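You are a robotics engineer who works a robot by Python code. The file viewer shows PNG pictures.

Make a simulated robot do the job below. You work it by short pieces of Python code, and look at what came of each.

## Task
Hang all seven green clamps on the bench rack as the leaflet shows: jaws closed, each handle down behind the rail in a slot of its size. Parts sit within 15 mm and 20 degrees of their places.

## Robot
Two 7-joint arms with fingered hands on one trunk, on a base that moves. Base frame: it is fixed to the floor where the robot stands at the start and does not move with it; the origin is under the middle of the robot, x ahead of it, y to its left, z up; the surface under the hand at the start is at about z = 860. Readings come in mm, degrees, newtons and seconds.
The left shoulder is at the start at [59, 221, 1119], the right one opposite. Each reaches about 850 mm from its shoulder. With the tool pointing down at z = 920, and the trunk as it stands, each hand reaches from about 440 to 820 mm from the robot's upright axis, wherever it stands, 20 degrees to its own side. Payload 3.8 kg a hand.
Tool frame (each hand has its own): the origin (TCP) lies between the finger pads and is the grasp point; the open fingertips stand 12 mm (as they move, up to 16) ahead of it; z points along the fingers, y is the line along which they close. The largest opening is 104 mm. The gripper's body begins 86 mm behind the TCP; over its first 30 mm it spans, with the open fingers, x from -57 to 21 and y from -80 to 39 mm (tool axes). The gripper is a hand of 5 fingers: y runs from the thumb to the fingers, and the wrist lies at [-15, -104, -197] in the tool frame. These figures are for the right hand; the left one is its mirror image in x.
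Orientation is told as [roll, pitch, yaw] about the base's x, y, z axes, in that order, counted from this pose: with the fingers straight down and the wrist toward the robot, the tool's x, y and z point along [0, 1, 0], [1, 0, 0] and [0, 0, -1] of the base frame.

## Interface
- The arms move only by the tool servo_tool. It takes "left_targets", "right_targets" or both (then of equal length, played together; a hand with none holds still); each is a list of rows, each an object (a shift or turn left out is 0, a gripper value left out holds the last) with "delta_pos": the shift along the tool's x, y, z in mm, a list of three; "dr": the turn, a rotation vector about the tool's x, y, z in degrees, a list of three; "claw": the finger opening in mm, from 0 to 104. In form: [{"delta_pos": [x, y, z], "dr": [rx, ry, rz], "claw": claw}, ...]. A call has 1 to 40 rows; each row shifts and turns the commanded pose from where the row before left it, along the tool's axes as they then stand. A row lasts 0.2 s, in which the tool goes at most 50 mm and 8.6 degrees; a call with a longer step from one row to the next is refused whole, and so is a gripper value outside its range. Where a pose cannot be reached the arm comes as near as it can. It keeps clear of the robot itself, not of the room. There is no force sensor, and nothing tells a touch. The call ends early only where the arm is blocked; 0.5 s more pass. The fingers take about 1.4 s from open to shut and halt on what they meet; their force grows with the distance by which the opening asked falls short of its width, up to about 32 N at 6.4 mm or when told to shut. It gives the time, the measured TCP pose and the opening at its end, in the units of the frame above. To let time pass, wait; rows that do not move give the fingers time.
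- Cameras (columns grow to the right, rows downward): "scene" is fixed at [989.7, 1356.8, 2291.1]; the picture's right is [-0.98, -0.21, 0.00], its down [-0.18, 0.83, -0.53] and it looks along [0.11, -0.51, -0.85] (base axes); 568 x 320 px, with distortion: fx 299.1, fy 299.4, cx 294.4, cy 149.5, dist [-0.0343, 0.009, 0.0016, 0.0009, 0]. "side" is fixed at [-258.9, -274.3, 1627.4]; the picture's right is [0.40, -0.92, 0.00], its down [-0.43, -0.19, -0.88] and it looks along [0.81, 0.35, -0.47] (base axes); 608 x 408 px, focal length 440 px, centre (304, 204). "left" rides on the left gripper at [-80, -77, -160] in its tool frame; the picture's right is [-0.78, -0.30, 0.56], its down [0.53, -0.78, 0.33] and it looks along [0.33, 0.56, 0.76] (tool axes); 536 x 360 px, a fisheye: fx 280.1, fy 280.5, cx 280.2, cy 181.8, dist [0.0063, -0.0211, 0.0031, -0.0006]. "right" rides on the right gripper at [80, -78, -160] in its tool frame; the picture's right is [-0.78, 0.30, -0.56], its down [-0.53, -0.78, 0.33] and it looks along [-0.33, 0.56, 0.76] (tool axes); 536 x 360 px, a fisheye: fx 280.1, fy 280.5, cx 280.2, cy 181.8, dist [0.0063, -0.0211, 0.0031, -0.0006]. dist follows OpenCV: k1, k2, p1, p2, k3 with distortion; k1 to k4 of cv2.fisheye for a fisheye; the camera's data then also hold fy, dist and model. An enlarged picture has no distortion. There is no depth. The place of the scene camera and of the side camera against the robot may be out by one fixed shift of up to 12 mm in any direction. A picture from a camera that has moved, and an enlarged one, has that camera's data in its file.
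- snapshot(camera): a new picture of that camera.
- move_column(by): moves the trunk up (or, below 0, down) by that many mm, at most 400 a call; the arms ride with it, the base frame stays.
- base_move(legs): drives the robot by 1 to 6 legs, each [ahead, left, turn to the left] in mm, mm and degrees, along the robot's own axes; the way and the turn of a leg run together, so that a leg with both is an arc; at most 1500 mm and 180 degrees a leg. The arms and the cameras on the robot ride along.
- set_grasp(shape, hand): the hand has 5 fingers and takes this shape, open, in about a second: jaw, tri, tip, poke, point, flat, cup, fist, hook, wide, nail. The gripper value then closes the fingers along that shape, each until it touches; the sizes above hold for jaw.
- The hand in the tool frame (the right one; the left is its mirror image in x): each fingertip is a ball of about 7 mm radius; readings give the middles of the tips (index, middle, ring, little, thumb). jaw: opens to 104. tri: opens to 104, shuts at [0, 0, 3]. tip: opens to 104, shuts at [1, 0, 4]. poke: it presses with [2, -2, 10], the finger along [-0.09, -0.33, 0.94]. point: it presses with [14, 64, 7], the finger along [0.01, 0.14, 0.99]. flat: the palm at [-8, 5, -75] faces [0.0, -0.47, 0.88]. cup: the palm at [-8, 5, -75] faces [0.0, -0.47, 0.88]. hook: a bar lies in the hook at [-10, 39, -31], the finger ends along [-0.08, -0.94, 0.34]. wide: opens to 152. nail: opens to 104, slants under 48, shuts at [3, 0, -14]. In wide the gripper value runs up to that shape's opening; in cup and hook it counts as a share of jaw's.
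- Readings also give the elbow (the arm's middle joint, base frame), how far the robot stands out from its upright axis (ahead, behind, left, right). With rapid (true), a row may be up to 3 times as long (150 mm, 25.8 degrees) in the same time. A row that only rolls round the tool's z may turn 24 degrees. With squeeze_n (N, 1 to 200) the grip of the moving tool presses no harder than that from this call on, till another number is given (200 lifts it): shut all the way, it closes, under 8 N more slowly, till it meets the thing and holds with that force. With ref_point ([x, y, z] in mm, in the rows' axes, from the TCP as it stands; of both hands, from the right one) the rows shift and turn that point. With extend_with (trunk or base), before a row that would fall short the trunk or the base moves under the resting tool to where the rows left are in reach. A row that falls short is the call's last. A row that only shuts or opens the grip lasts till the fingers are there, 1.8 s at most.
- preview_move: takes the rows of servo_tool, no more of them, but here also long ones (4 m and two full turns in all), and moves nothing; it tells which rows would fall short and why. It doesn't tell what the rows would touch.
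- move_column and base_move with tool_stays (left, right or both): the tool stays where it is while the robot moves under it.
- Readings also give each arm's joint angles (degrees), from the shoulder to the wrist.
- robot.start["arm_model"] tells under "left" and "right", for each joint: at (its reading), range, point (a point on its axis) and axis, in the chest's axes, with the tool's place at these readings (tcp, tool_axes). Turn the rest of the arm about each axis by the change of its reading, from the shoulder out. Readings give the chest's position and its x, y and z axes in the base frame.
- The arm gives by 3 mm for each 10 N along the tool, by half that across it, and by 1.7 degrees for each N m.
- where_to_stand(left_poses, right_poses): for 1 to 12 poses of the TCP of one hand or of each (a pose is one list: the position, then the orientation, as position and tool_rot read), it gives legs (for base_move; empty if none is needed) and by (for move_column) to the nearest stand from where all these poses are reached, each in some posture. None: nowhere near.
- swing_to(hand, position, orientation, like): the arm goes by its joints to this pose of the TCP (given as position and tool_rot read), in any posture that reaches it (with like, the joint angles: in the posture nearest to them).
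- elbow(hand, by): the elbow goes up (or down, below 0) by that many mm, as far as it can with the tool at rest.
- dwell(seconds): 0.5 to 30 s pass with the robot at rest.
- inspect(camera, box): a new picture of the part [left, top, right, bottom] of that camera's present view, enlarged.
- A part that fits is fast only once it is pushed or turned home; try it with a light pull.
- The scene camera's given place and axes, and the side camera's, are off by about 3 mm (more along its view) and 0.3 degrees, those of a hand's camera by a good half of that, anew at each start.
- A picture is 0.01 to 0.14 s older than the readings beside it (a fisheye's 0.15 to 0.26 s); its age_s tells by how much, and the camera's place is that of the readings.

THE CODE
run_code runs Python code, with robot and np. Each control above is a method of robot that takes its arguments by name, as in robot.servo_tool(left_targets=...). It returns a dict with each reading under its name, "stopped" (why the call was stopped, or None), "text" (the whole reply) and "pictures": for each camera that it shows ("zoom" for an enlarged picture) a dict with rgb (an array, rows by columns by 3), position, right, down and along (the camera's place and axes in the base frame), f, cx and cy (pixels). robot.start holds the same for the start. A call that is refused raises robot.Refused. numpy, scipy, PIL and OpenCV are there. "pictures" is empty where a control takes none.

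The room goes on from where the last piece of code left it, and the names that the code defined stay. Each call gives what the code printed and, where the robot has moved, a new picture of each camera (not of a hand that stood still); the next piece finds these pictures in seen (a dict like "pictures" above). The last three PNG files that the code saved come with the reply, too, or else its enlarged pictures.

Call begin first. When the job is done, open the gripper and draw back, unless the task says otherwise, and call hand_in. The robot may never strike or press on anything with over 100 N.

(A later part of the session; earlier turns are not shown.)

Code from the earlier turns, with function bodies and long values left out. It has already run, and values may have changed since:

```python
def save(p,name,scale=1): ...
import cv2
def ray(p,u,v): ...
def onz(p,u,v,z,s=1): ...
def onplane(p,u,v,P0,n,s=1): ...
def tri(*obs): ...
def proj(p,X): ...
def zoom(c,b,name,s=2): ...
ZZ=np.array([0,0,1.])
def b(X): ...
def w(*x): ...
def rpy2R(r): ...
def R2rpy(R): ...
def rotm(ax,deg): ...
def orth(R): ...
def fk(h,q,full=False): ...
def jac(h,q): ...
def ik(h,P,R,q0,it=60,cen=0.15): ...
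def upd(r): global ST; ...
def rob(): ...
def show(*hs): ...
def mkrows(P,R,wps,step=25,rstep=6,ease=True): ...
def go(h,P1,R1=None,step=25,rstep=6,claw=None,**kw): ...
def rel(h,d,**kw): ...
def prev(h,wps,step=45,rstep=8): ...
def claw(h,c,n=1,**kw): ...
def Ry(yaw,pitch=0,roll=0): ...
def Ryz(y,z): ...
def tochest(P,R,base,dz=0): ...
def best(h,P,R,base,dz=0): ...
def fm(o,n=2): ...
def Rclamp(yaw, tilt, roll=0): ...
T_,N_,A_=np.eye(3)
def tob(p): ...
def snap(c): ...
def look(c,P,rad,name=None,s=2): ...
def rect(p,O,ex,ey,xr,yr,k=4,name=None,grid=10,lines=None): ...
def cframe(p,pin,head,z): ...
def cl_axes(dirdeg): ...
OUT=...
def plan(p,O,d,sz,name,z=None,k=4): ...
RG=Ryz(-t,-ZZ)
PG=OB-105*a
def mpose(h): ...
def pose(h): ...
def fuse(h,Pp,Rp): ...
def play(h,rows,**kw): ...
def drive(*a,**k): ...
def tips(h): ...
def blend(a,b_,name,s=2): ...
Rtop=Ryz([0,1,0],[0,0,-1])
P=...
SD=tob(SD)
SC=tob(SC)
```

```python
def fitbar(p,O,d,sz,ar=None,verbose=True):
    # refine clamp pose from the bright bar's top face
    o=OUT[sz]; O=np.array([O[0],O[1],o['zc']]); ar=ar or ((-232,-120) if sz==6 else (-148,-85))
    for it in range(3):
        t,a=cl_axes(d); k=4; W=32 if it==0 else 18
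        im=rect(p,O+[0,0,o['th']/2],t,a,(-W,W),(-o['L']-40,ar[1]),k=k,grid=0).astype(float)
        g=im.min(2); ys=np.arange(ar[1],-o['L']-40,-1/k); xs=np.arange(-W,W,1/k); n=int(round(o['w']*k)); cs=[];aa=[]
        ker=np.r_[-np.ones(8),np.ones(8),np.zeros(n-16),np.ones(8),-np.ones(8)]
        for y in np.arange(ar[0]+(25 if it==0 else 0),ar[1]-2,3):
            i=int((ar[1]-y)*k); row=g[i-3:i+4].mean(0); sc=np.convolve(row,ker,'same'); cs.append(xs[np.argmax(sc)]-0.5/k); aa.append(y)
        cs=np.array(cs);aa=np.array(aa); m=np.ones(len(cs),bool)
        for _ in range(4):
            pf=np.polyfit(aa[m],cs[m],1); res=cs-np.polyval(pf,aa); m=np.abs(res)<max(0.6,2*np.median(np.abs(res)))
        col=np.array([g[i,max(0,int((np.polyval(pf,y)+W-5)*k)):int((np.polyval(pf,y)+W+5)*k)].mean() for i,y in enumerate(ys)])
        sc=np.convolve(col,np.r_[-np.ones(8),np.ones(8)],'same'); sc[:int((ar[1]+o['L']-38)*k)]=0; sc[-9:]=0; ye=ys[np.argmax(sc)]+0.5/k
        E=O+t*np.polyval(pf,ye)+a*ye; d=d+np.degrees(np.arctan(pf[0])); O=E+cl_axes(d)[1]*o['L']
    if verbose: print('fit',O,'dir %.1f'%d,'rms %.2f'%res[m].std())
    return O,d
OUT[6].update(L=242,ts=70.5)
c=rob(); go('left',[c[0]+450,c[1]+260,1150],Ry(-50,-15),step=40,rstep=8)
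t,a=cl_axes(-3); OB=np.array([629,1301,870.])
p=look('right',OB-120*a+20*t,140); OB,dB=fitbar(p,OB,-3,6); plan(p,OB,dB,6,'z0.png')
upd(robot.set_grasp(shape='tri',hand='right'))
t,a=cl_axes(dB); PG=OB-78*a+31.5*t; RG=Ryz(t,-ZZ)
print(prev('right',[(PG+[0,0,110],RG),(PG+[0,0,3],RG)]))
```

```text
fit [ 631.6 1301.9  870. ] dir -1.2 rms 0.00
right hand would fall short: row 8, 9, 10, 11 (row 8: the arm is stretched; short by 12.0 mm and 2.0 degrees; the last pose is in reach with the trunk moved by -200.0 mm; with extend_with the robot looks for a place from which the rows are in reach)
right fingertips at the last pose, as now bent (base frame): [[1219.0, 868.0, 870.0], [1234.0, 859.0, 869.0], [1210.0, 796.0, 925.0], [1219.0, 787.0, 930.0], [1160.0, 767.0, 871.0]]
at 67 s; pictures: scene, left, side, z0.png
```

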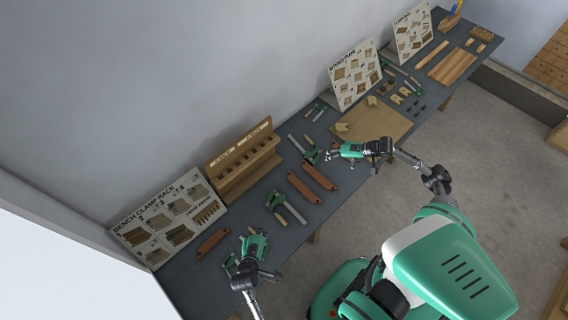

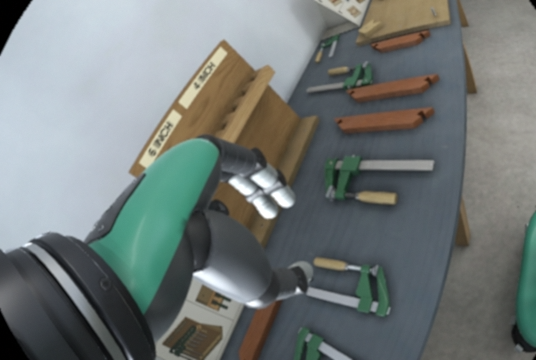

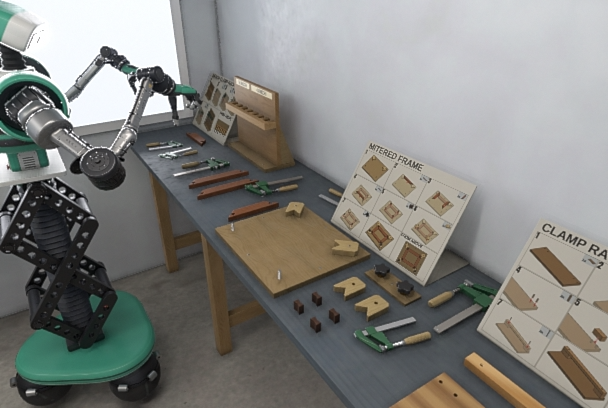

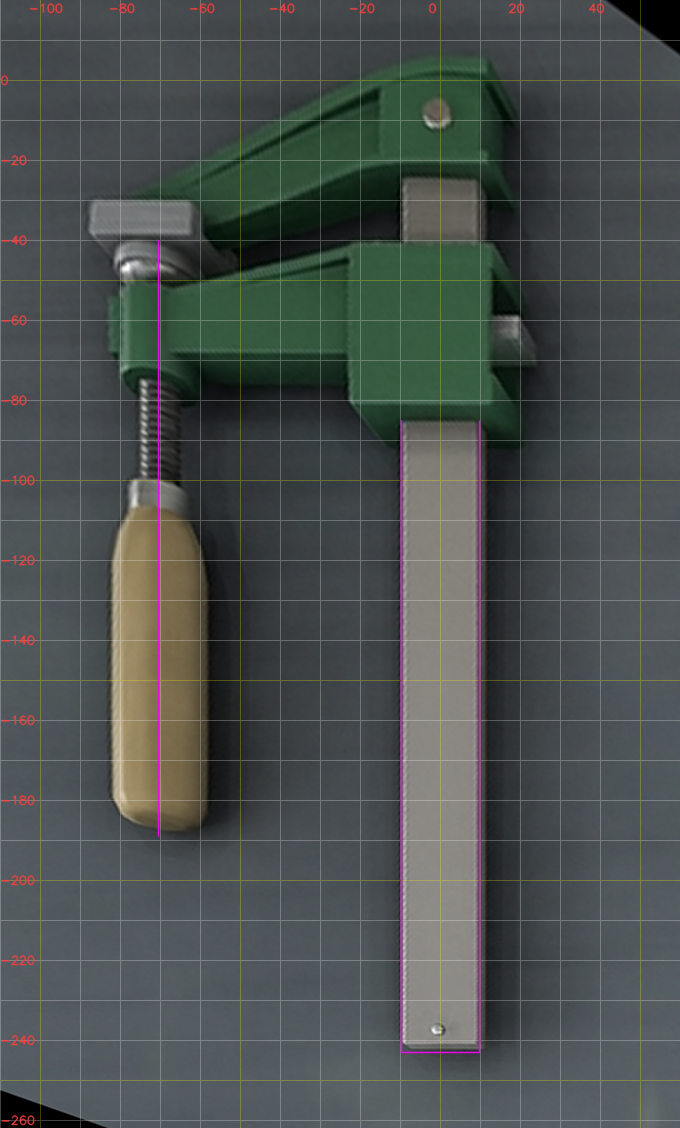

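```python
drive(20,1380,0); show()
print(prev('right',[(PG+[0,0,90],RG),(PG+[0,0,3],RG)]))
go('right',PG+[0,0,90],RG,step=35,rstep=7); show('right'); print(tips('right'))
p=look('right',OB-120*a+20*t,150); OB,dB=fitbar(p,OB,dB,6); plan(p,OB,dB,6,'z0.png')
p=look('left',OB-120*a+20*t,140); fitbar(p,OB,dB,6);
```

```text
t 68.2 robot [  14.9 1378.8   -0.1] chest [  -5.2 1374.3 1277.6] travel [-348.0, 108.0] out [538.0, 382.0, 512.0, 536.0]
left [ 466.9 1635.3 1151.6] rpy [  0.5 -15.  -50.5] gap 41.7 q [ 22.  48.   8. 115.  84. -85. -24.] elbow [ 134. 1817. 1105.]
right [ 486.4 1173.5 1179.5] rpy [ -0.3 -15.1  29.8] gap 102.1 q [ 36.  54. -11. 125.  66. -78.  12.] elbow [ 157.  923. 1147.]
every row is in reach
right fingertips at the last pose, as now bent (base frame): [[1221.0, 870.0, 870.0], [1236.0, 861.0, 869.0], [1212.0, 797.0, 928.0], [1220.0, 789.0, 934.0], [1162.0, 767.0, 871.0]]
t 71.1 robot [  15.  1378.9   -0.1] chest [  -2.1 1379.1 1278.3] travel [-348.0, 108.0] out [602.0, 382.0, 515.0, 368.0]
right [ 554.7 1335.9  959.6] rpy [ 0.1  0.1 88.9] gap 102.1 q [ 55.  18. -45.  67.  76. -81. -59.] elbow [ 274. 1090. 1121.]
gap 102.1 idx [9.3, 58.1, 2.8] mid [-8.7, 59.0, 4.0] th [0.0, -59.8, 2.2]
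fit [ 634.9 1302.6  870. ] dir -1.3 rms 0.09
fit [ 636.1 1305.5  870. ] dir -1.6 rms 0.12
at 71 s; pictures: scene, right, left, side, z0.png
```

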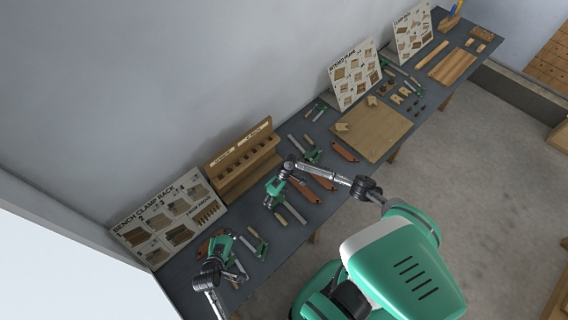

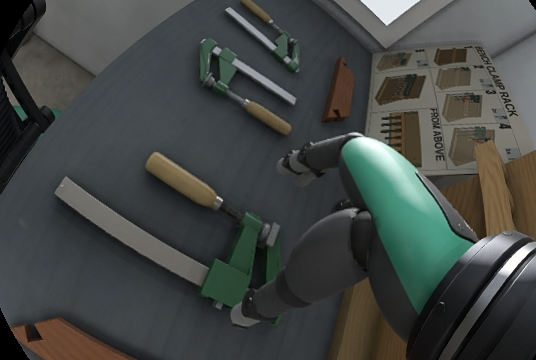

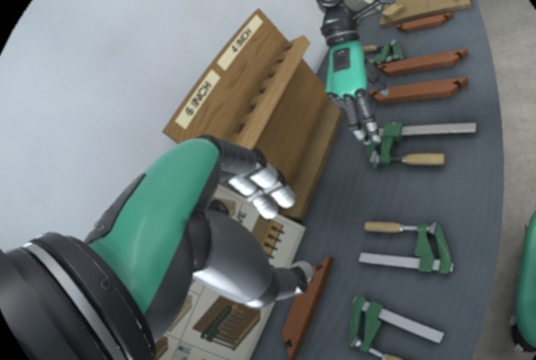

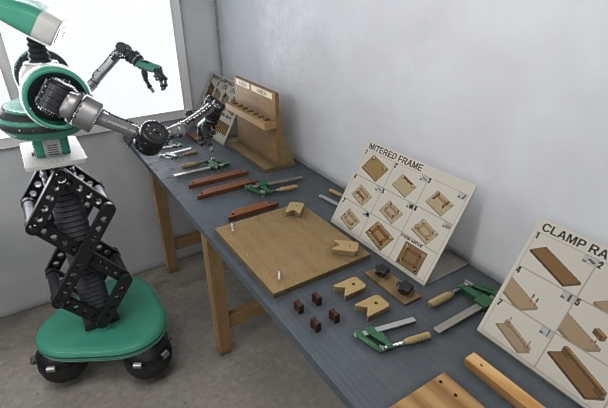

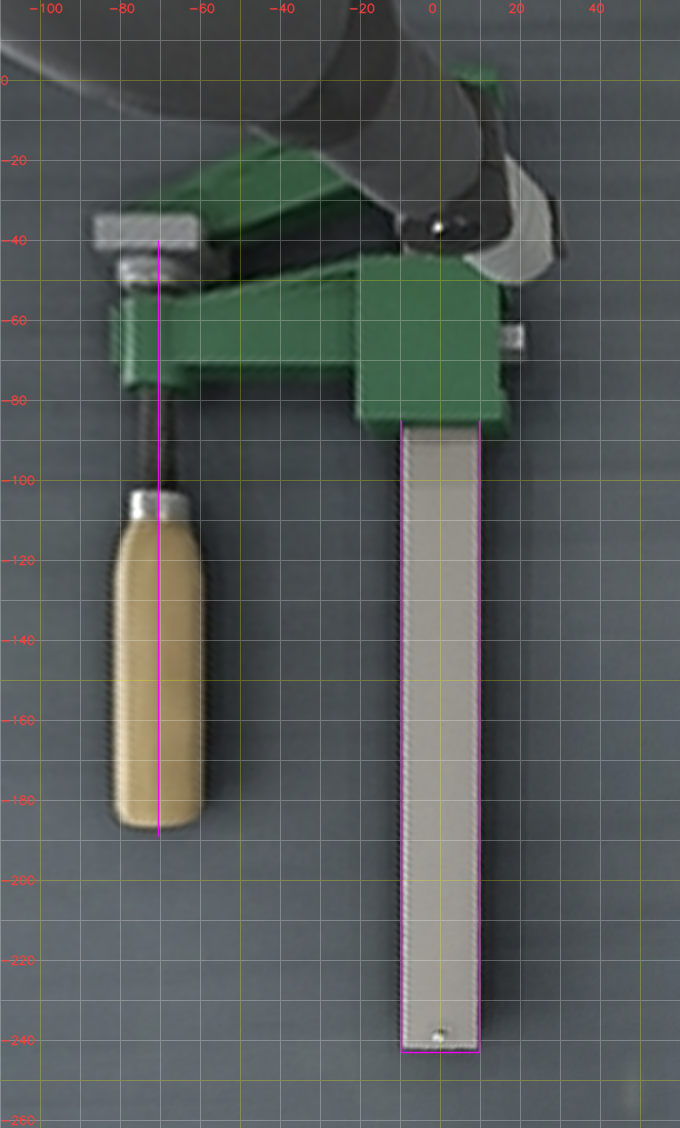

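```python
t,a=cl_axes(dB); PG=OB-77*a+33*t; RG=Ryz(t,-ZZ)
go('right',PG+[0,0,30],RG,step=20); go('right',PG+[0,0,20],RG,step=8); print(pose('right')[0],PG)
look('right',PG,90,'z0.png'); look('left',PG,70,'z1.png');
```

```text
[ 559.1 1337.4  889.8] [ 558.7 1337.3  870. ]
at 73 s; pictures: scene, right, side, z0.png, z1.png
```

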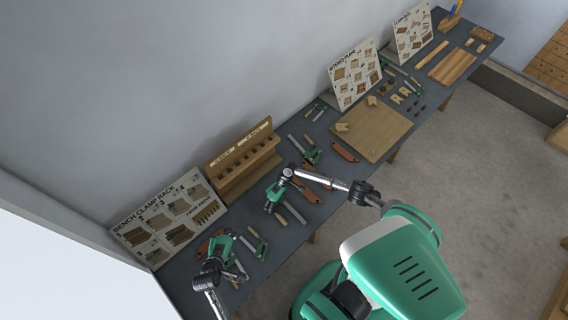

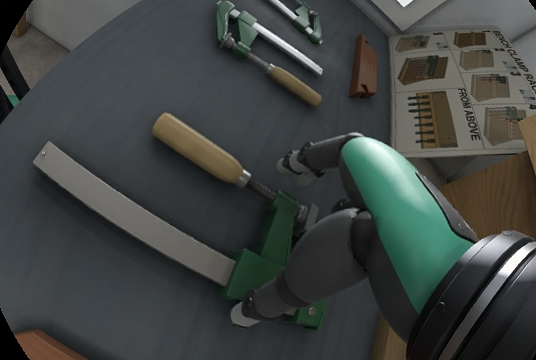

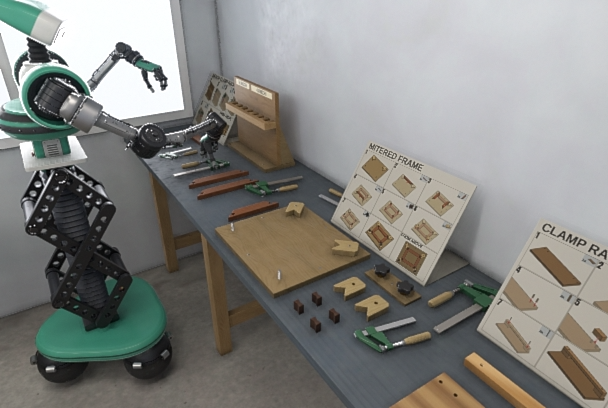

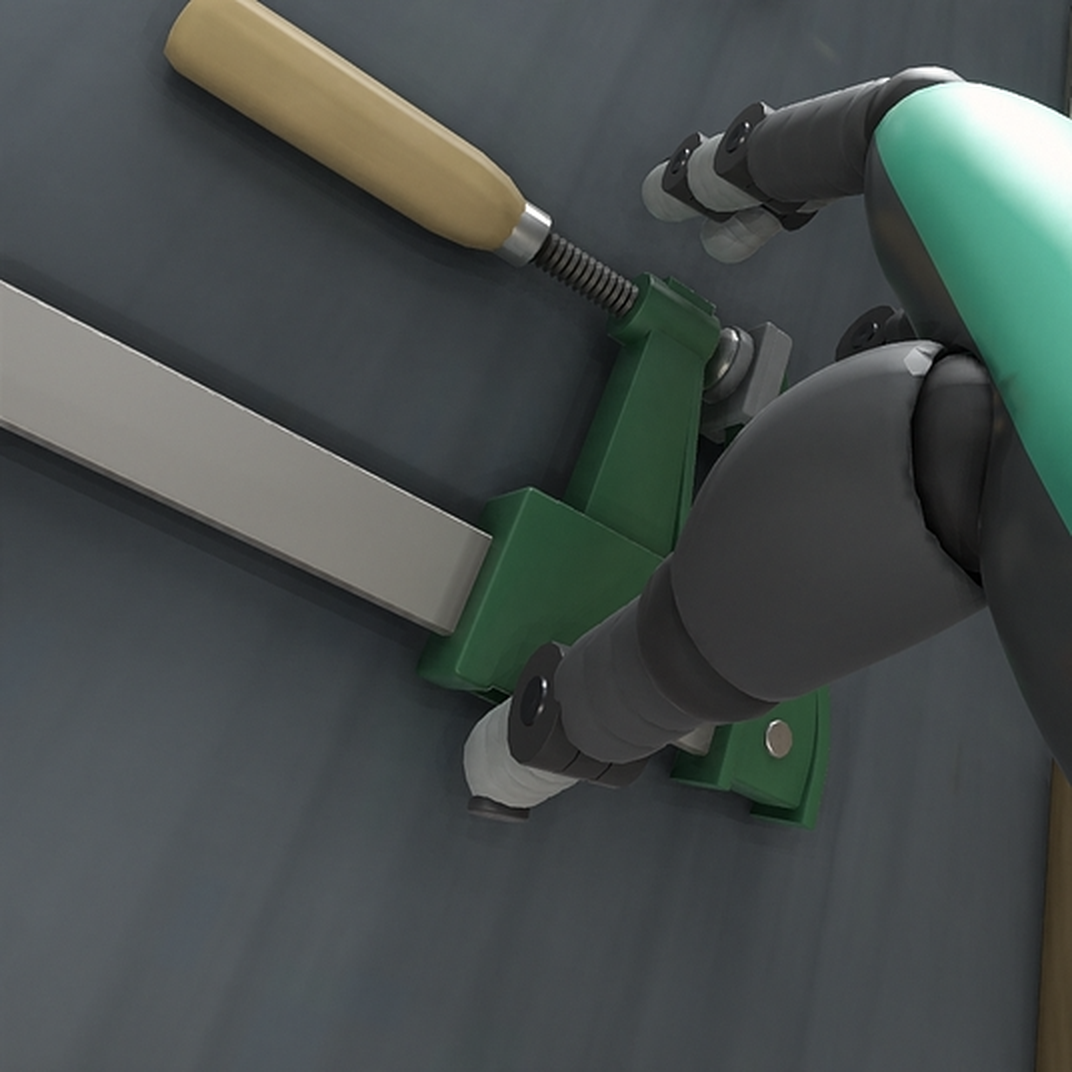

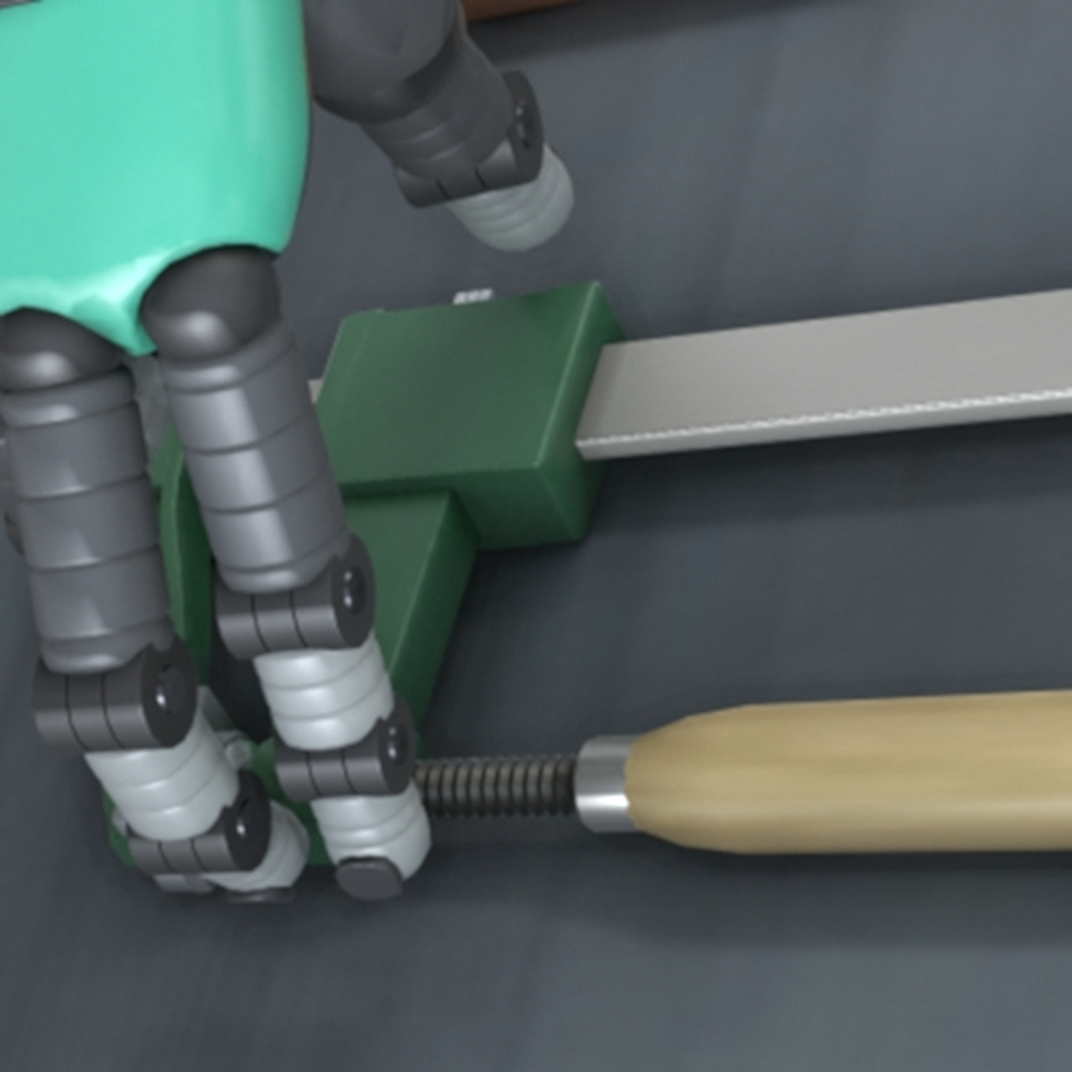

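```python
go('right',PG+[0,0,2],RG,step=4); print(pose('right')[0],tips('right'))
p0=snap('right')
claw('right',92); print(tips('right'))
claw('right',75,n=3); print(tips('right'))
p1=snap('right'); look('left',PG,70,'z2.png')
rel('right',[0,0,12],step=3); print(tips('right')); p2=snap('right')
blend(p0,p1,'z0.png'); blend(p1,p2,'z1.png')
```

```text
[ 559.2 1337.5  872.1] gap 102.1 idx [9.3, 58.1, 2.8] mid [-8.7, 59.0, 4.0] th [0.4, -59.9, 0.8]
gap 94.2 idx [9.4, 48.5, 5.1] mid [-8.7, 54.0, 4.1] th [-0.3, -54.6, 3.8]
gap 92.2 idx [7.8, 48.7, 4.2] mid [-8.7, 54.0, 4.1] th [-0.3, -54.1, 2.8]
gap 92.2 idx [7.8, 48.7, 4.2] mid [-8.7, 54.0, 4.1] th [-0.3, -54.1, 2.8]
at 79 s; pictures: scene, right, side, z2.png, z0.png, z1.png
```

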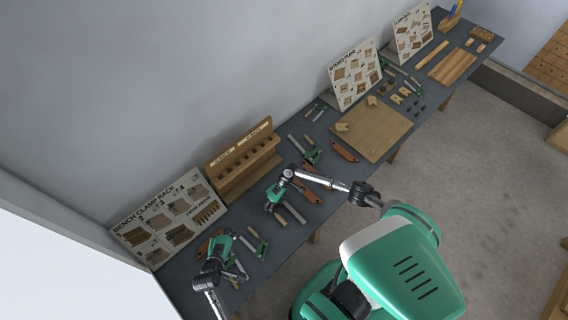

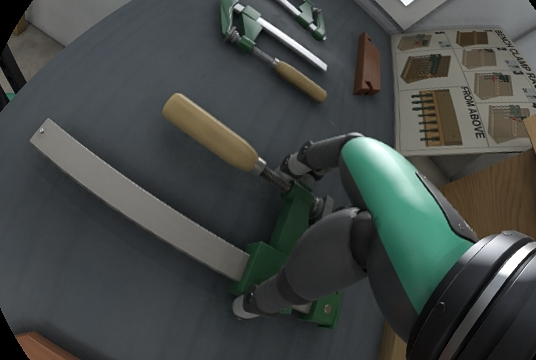

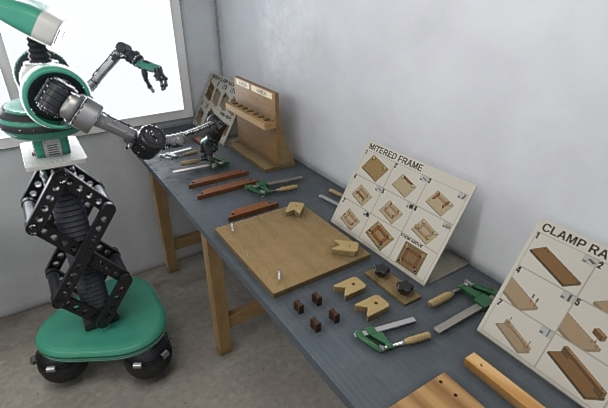

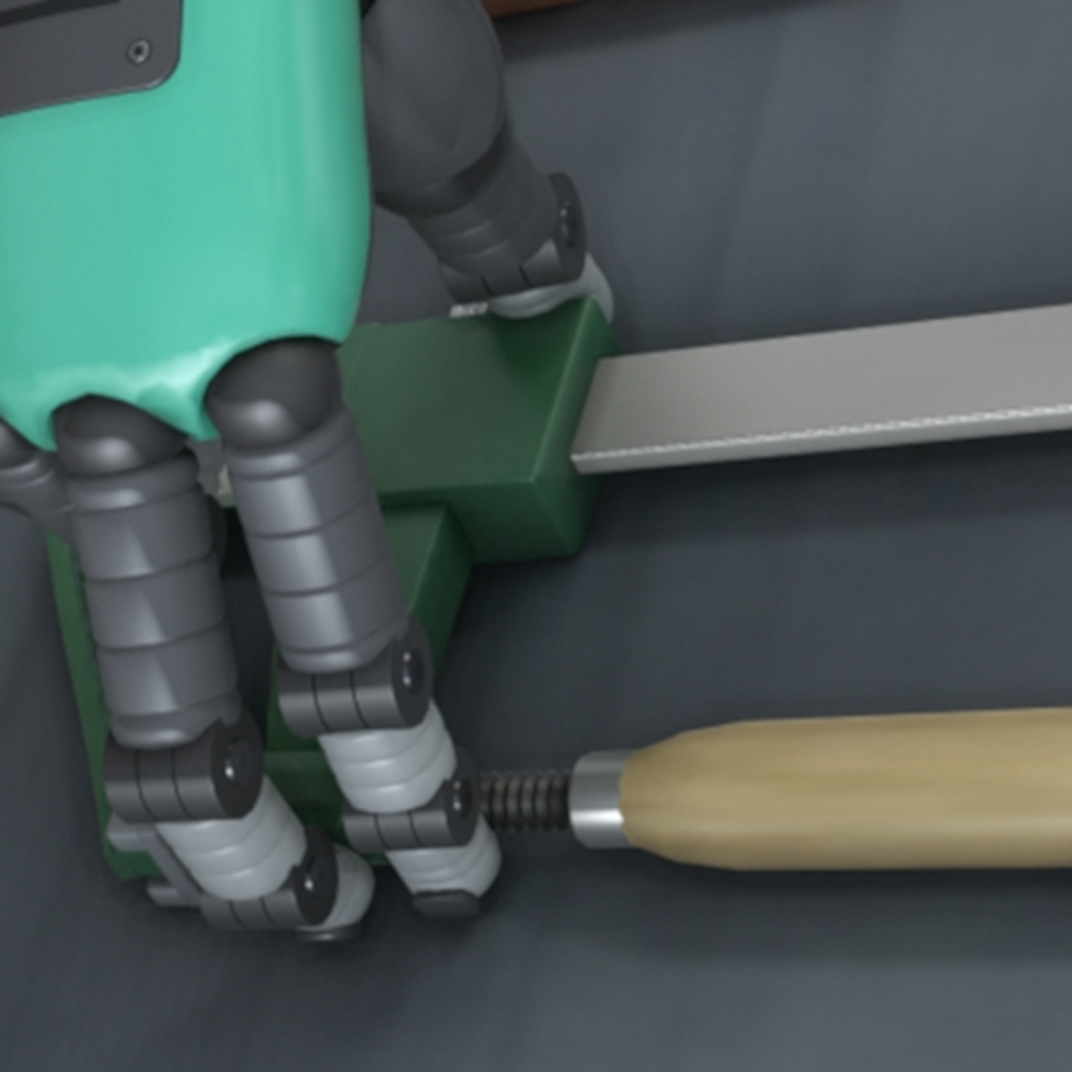

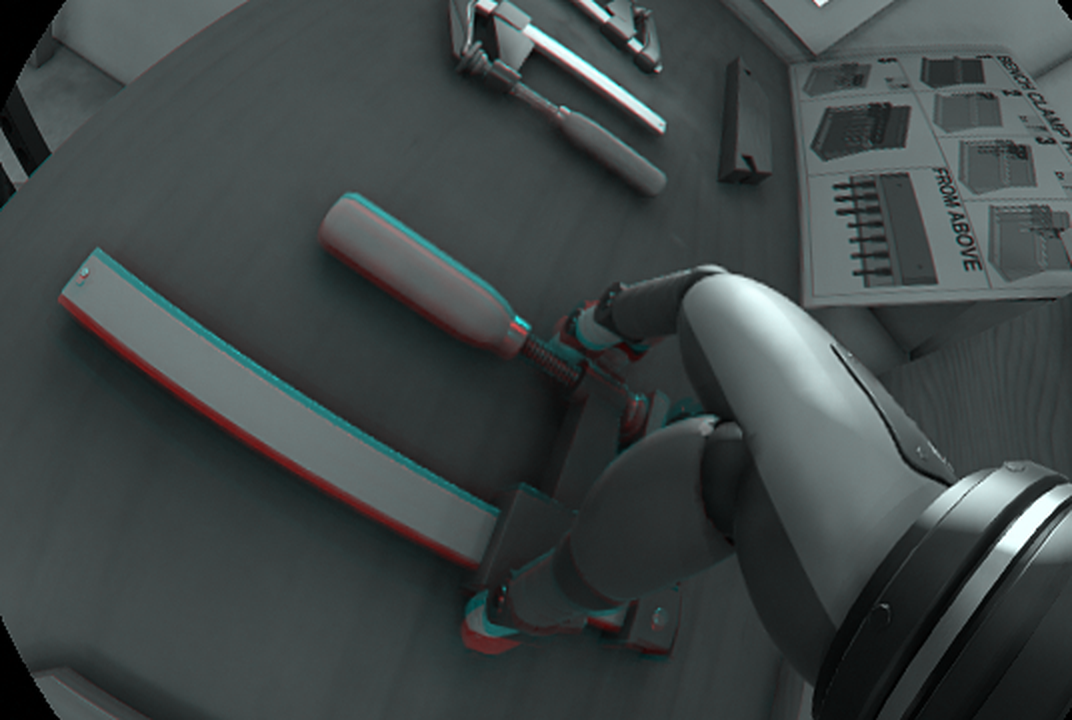

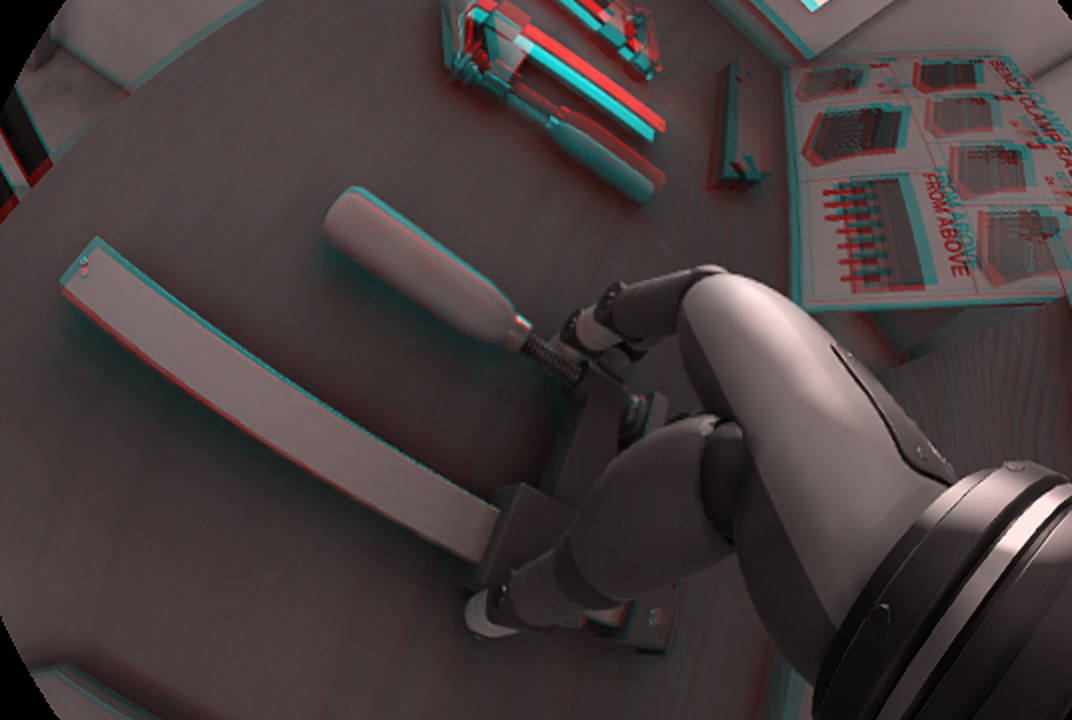

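```python
rel('right',[0,0,35],step=8)
Rn=Ry(-20); print(prev('right',[([520,1315,919],Rn),([520,1315,873],Rn)]))
go('right',[520,1315,919],Rn,step=15,rstep=5); p3=snap('right'); print(tips('right')); blend(p2,p3,'z0.png'); show('right')
```

```text
every row is in reach
right fingertips at the last pose, as now bent (base frame): [[1190.0, 784.0, 868.0], [1179.0, 769.0, 869.0], [1130.0, 807.0, 938.0], [1120.0, 800.0, 943.0], [1121.0, 861.0, 870.0]]
gap 92.2 idx [9.8, 48.8, 5.1] mid [-8.9, 53.4, 3.6] th [-0.3, -55.1, 3.3]
t 86.1 robot [  15.  1378.9   -0.1] chest [  -1.7 1379.1 1278.6] travel [-348.0, 108.0] out [572.0, 382.0, 515.0, 354.0]
right [ 520.  1314.9  919.2] rpy [  0.1  -0.1 -19.4] gap 92.2 q [ 30.  13. -44.  99.  -4. -92.  61.] elbow [ 190. 1110. 1030.]
at 86 s; pictures: scene, right, side, z0.png
```

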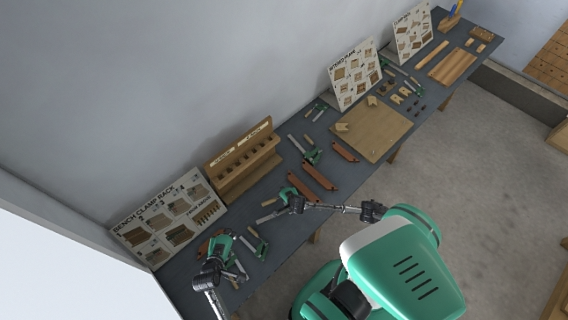

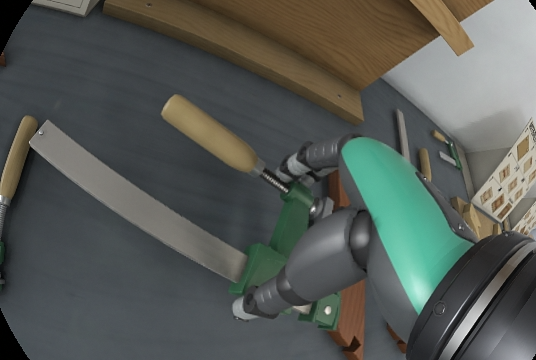

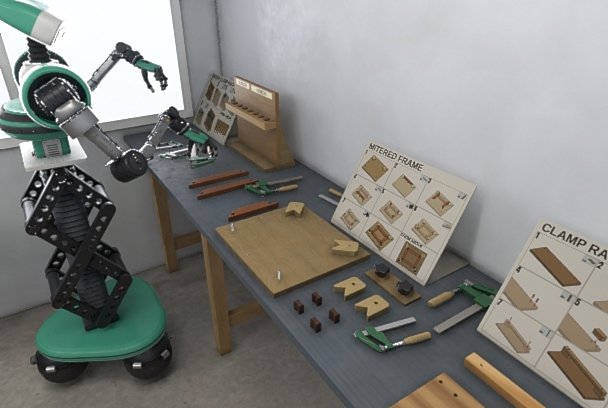

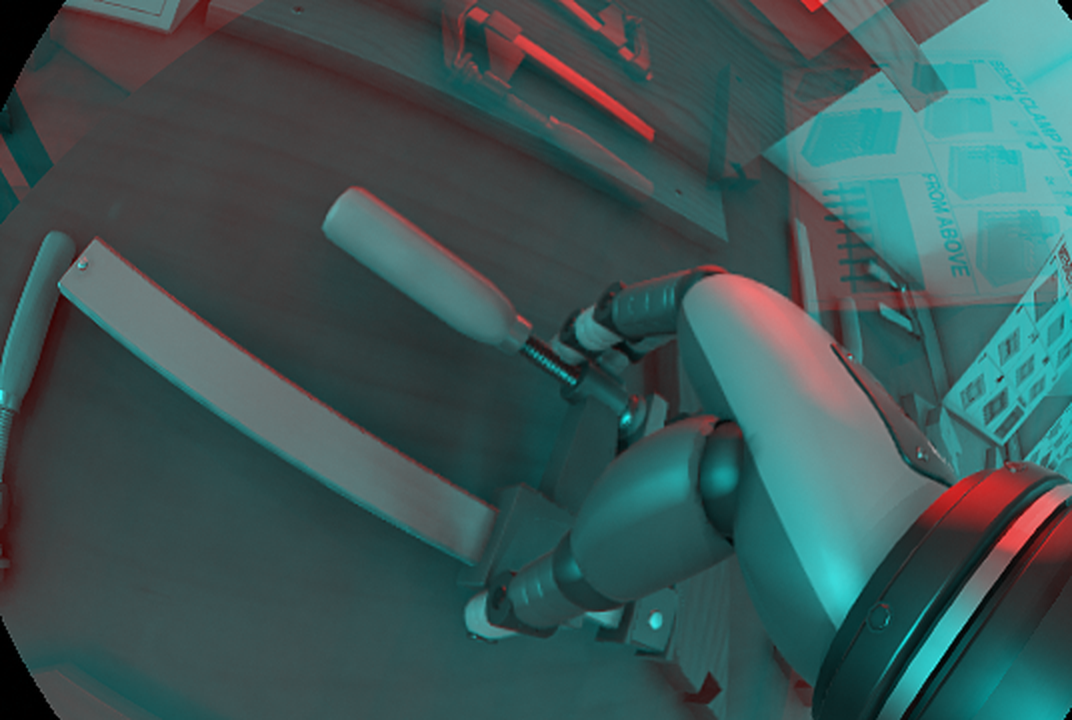

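```python
go('right',[520,1315,880],Rn,step=10); go('right',[520,1315,872],Rn,step=3)
claw('right',104,n=2); rel('right',[0,0,30],step=5); 
P,R=pose('right')
go('right',[480,1150,1130],Ry(60,-10),step=35,rstep=7)
dB=-110.; t,a=cl_axes(dB); OB=np.array([520,1315,870])+77*a-33*t
PG=OB-77*a+33*t; RG=Ryz(t,-ZZ)
print(prev('left',[(PG+[0,0,90],RG),(PG+[0,0,3],RG)]))
go('left',PG+[0,0,90],RG,step=35,rstep=7,claw=104); show(); print(tips('left'))
p=look('left',OB-120*a+20*t,150,'z1.png'); OB,dB=fitbar(p,OB,dB,6); plan(p,OB,dB,6,'z0.png')
p=look('right',OB-120*a+20*t,140); fitbar(p,OB,dB,6);
```

```text
every row is in reach
left fingertips at the last pose, as now bent (base frame): [[1163.0, 789.0, 870.0], [1176.0, 799.0, 870.0], [1169.0, 837.0, 929.0], [1177.0, 844.0, 936.0], [1136.0, 839.0, 872.0]]
t 102.5 robot [  15.  1378.9   -0.1] chest [  -2.1 1378.9 1278.3] travel [-348.0, 108.0] out [578.0, 382.0, 356.0, 526.0]
left [ 519.7 1314.3  960. ] rpy [  0.   -0.  -19.9] gap 101.7 q [ 41.   8. -51.  94.  15. -81.  34.] elbow [ 235. 1614. 1060.]
right [ 480.  1150.  1129.9] rpy [  0.  -10.1  60.1] gap 99.1 q [ 34.  52. -10. 109.  90. -82. -29.] elbow [ 158.  929. 1136.]
gap 101.7 idx [-8.0, 58.3, 2.6] mid [8.0, 58.3, 3.3] th [-0.8, -60.1, 1.9]
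fit [ 352.2 1262.4  870. ] dir -138.1 rms 6.63
code25:14: RuntimeWarning: Mean of empty slice.
  col=np.array([g[i,max(0,int((np.polyval(pf,y)+W-5)*k)):int((np.polyval(pf,y)+W+5)*k)].mean() for i,y in enumerate(ys)])
numpy/_core/_methods.py:144: RuntimeWarning: invalid value encountered in scalar divide
  ret = ret.dtype.type(ret / rcount)
fit [ 322.8 1405.6  870. ] dir -188.8 rms 2.63
at 102 s; pictures: scene, right, left, side, z1.png, z0.png
```

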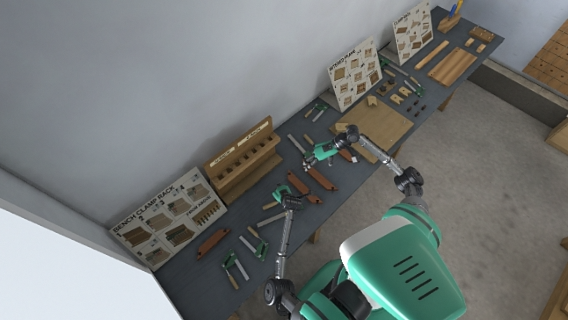

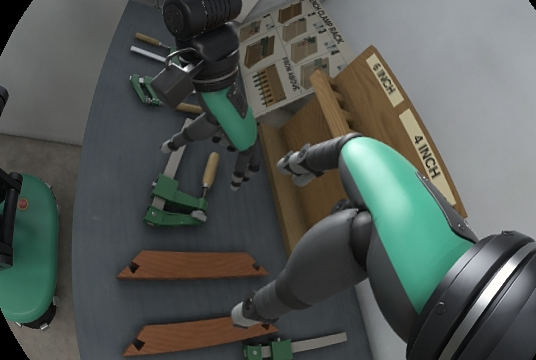

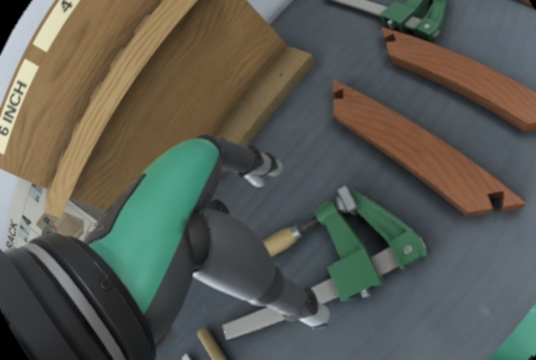

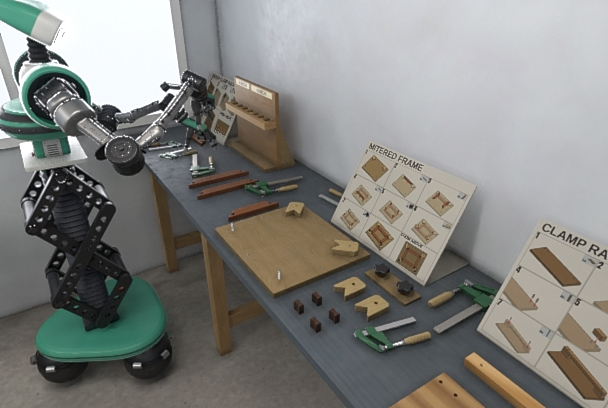

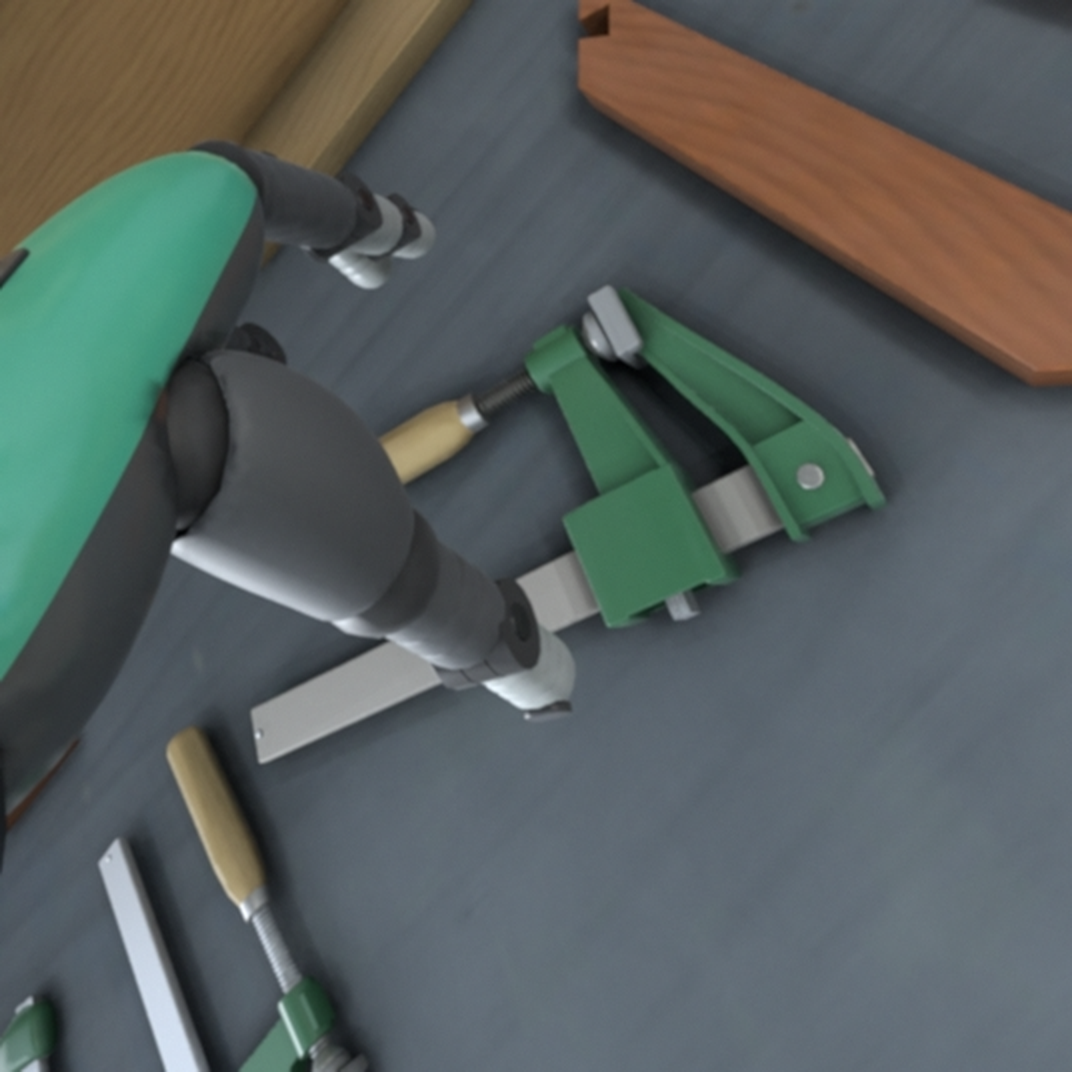

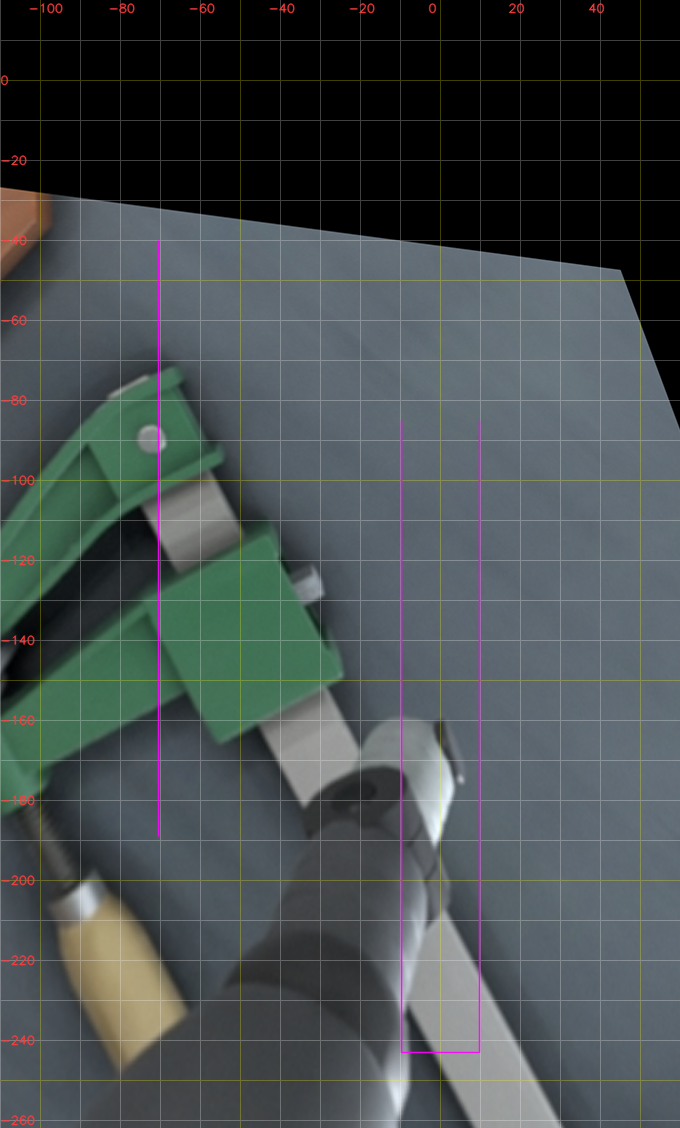

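```python
dB=-110.; t,a=cl_axes(dB); OB=np.array([520,1315,870])+77*a-33*t
pL=look('left',OB-120*a+20*t,150)
H=onz(pL,810,476,877,2); E=onz(pL,260,735,873.5,2); print(H,E,np.linalg.norm(H-E))
def from2(H,E,aH,sz):
    d=np.degrees(np.arctan2(*(H-E)[[1,0]])); O=H-aH*cl_axes(d)[1]; O[2]=OUT[sz]['zc']; print(O,d); return O,d
OB,dB=from2(H,E,-11.5,6); plan(pL,OB,dB,6,'z0.png',z=870)
pR=look('right',OB-120*a+20*t,140); plan(pR,OB,dB,6,'z1.png',z=872.75);
```

```text
[ 466.3 1268.5  877. ] [ 543.3 1478.3  873.5] 223.56628977689022
[ 462.3 1257.7  870. ] -110.14877325163938
at 102 s; pictures: z0.png, z1.png
```

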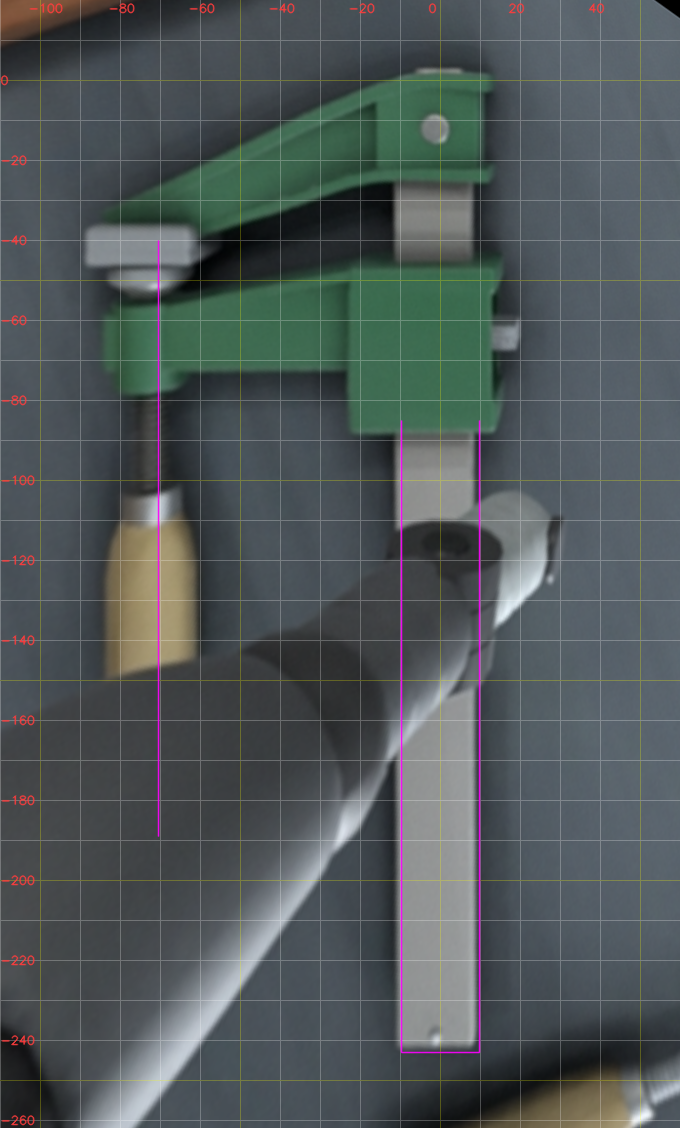

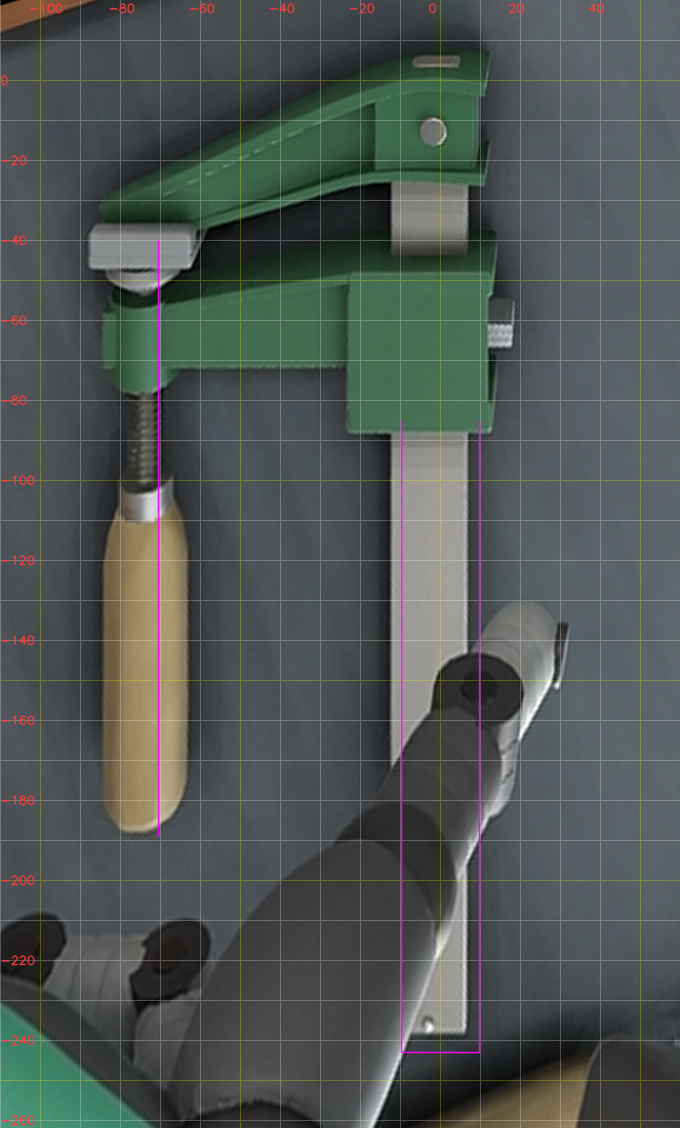

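```python
t,a=cl_axes(dB); OB=OB+1.5*t
def pick(h,O,d,sz,zt=872,lift=12,rot=0,ag=None,tg=None,sq=None):
    t,a=cl_axes(d); ag=ag if ag is not None else -77; tg=tg if tg is not None else 33
    PG=O+ag*a+tg*t; PG[2]=zt; RG=Ryz(rotm(ZZ,rot)@t,-ZZ)
    go(h,PG+[0,0,25],RG,step=20); go(h,PG+[0,0,18],RG,step=6); go(h,PG,RG,step=4); print(pose(h)[0]-PG,tips(h))
    p0=snap(h); wdt=92 if sz==6 else 72
    claw(h,wdt+1); claw(h,sq if sq is not None else wdt-17,n=3); print(tips(h)); p1=snap(h)
    P,R=pose(h); Rc=np.stack([t,ZZ,a],1); G=(R.T@(O-P),R.T@Rc)
    rel(h,[0,0,lift],step=3); print(tips(h)); p2=snap(h)
    im=[]
    for x,y in((p0,p1),(p1,p2)):
        ga=cv2.cvtColor(np.asarray(x['rgb']),cv2.COLOR_RGB2GRAY); gb=cv2.cvtColor(np.asarray(y['rgb']),cv2.COLOR_RGB2GRAY); im.append(np.dstack([ga,gb,gb]))
    save({'rgb':np.vstack(im)},'z0.png',1.5)
    return G,p2
G,pg=pick('left',OB,dB,6); print(G)
look('right',OB-100*a+20*t+[0,0,12],130,'z1.png');
```

```text
[-0.  -0.2  0.5] gap 101.7 idx [-8.0, 58.3, 2.6] mid [8.0, 58.3, 3.3] th [-0.3, -59.7, 1.1]
gap 94.3 idx [-8.5, 55.7, 3.9] mid [9.0, 50.1, 4.9] th [-0.4, -54.4, 2.7]
gap 94.2 idx [-8.5, 55.7, 3.9] mid [9.0, 50.1, 4.9] th [0.4, -53.1, 3.9]
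(array([-76.6, -33.7,   3. ]), array([[-0., -0., -1.],
       [ 1.,  0., -0.],
       [ 0., -1.,  0.]]))
at 110 s; pictures: scene, left, side, z0.png, z1.png
```

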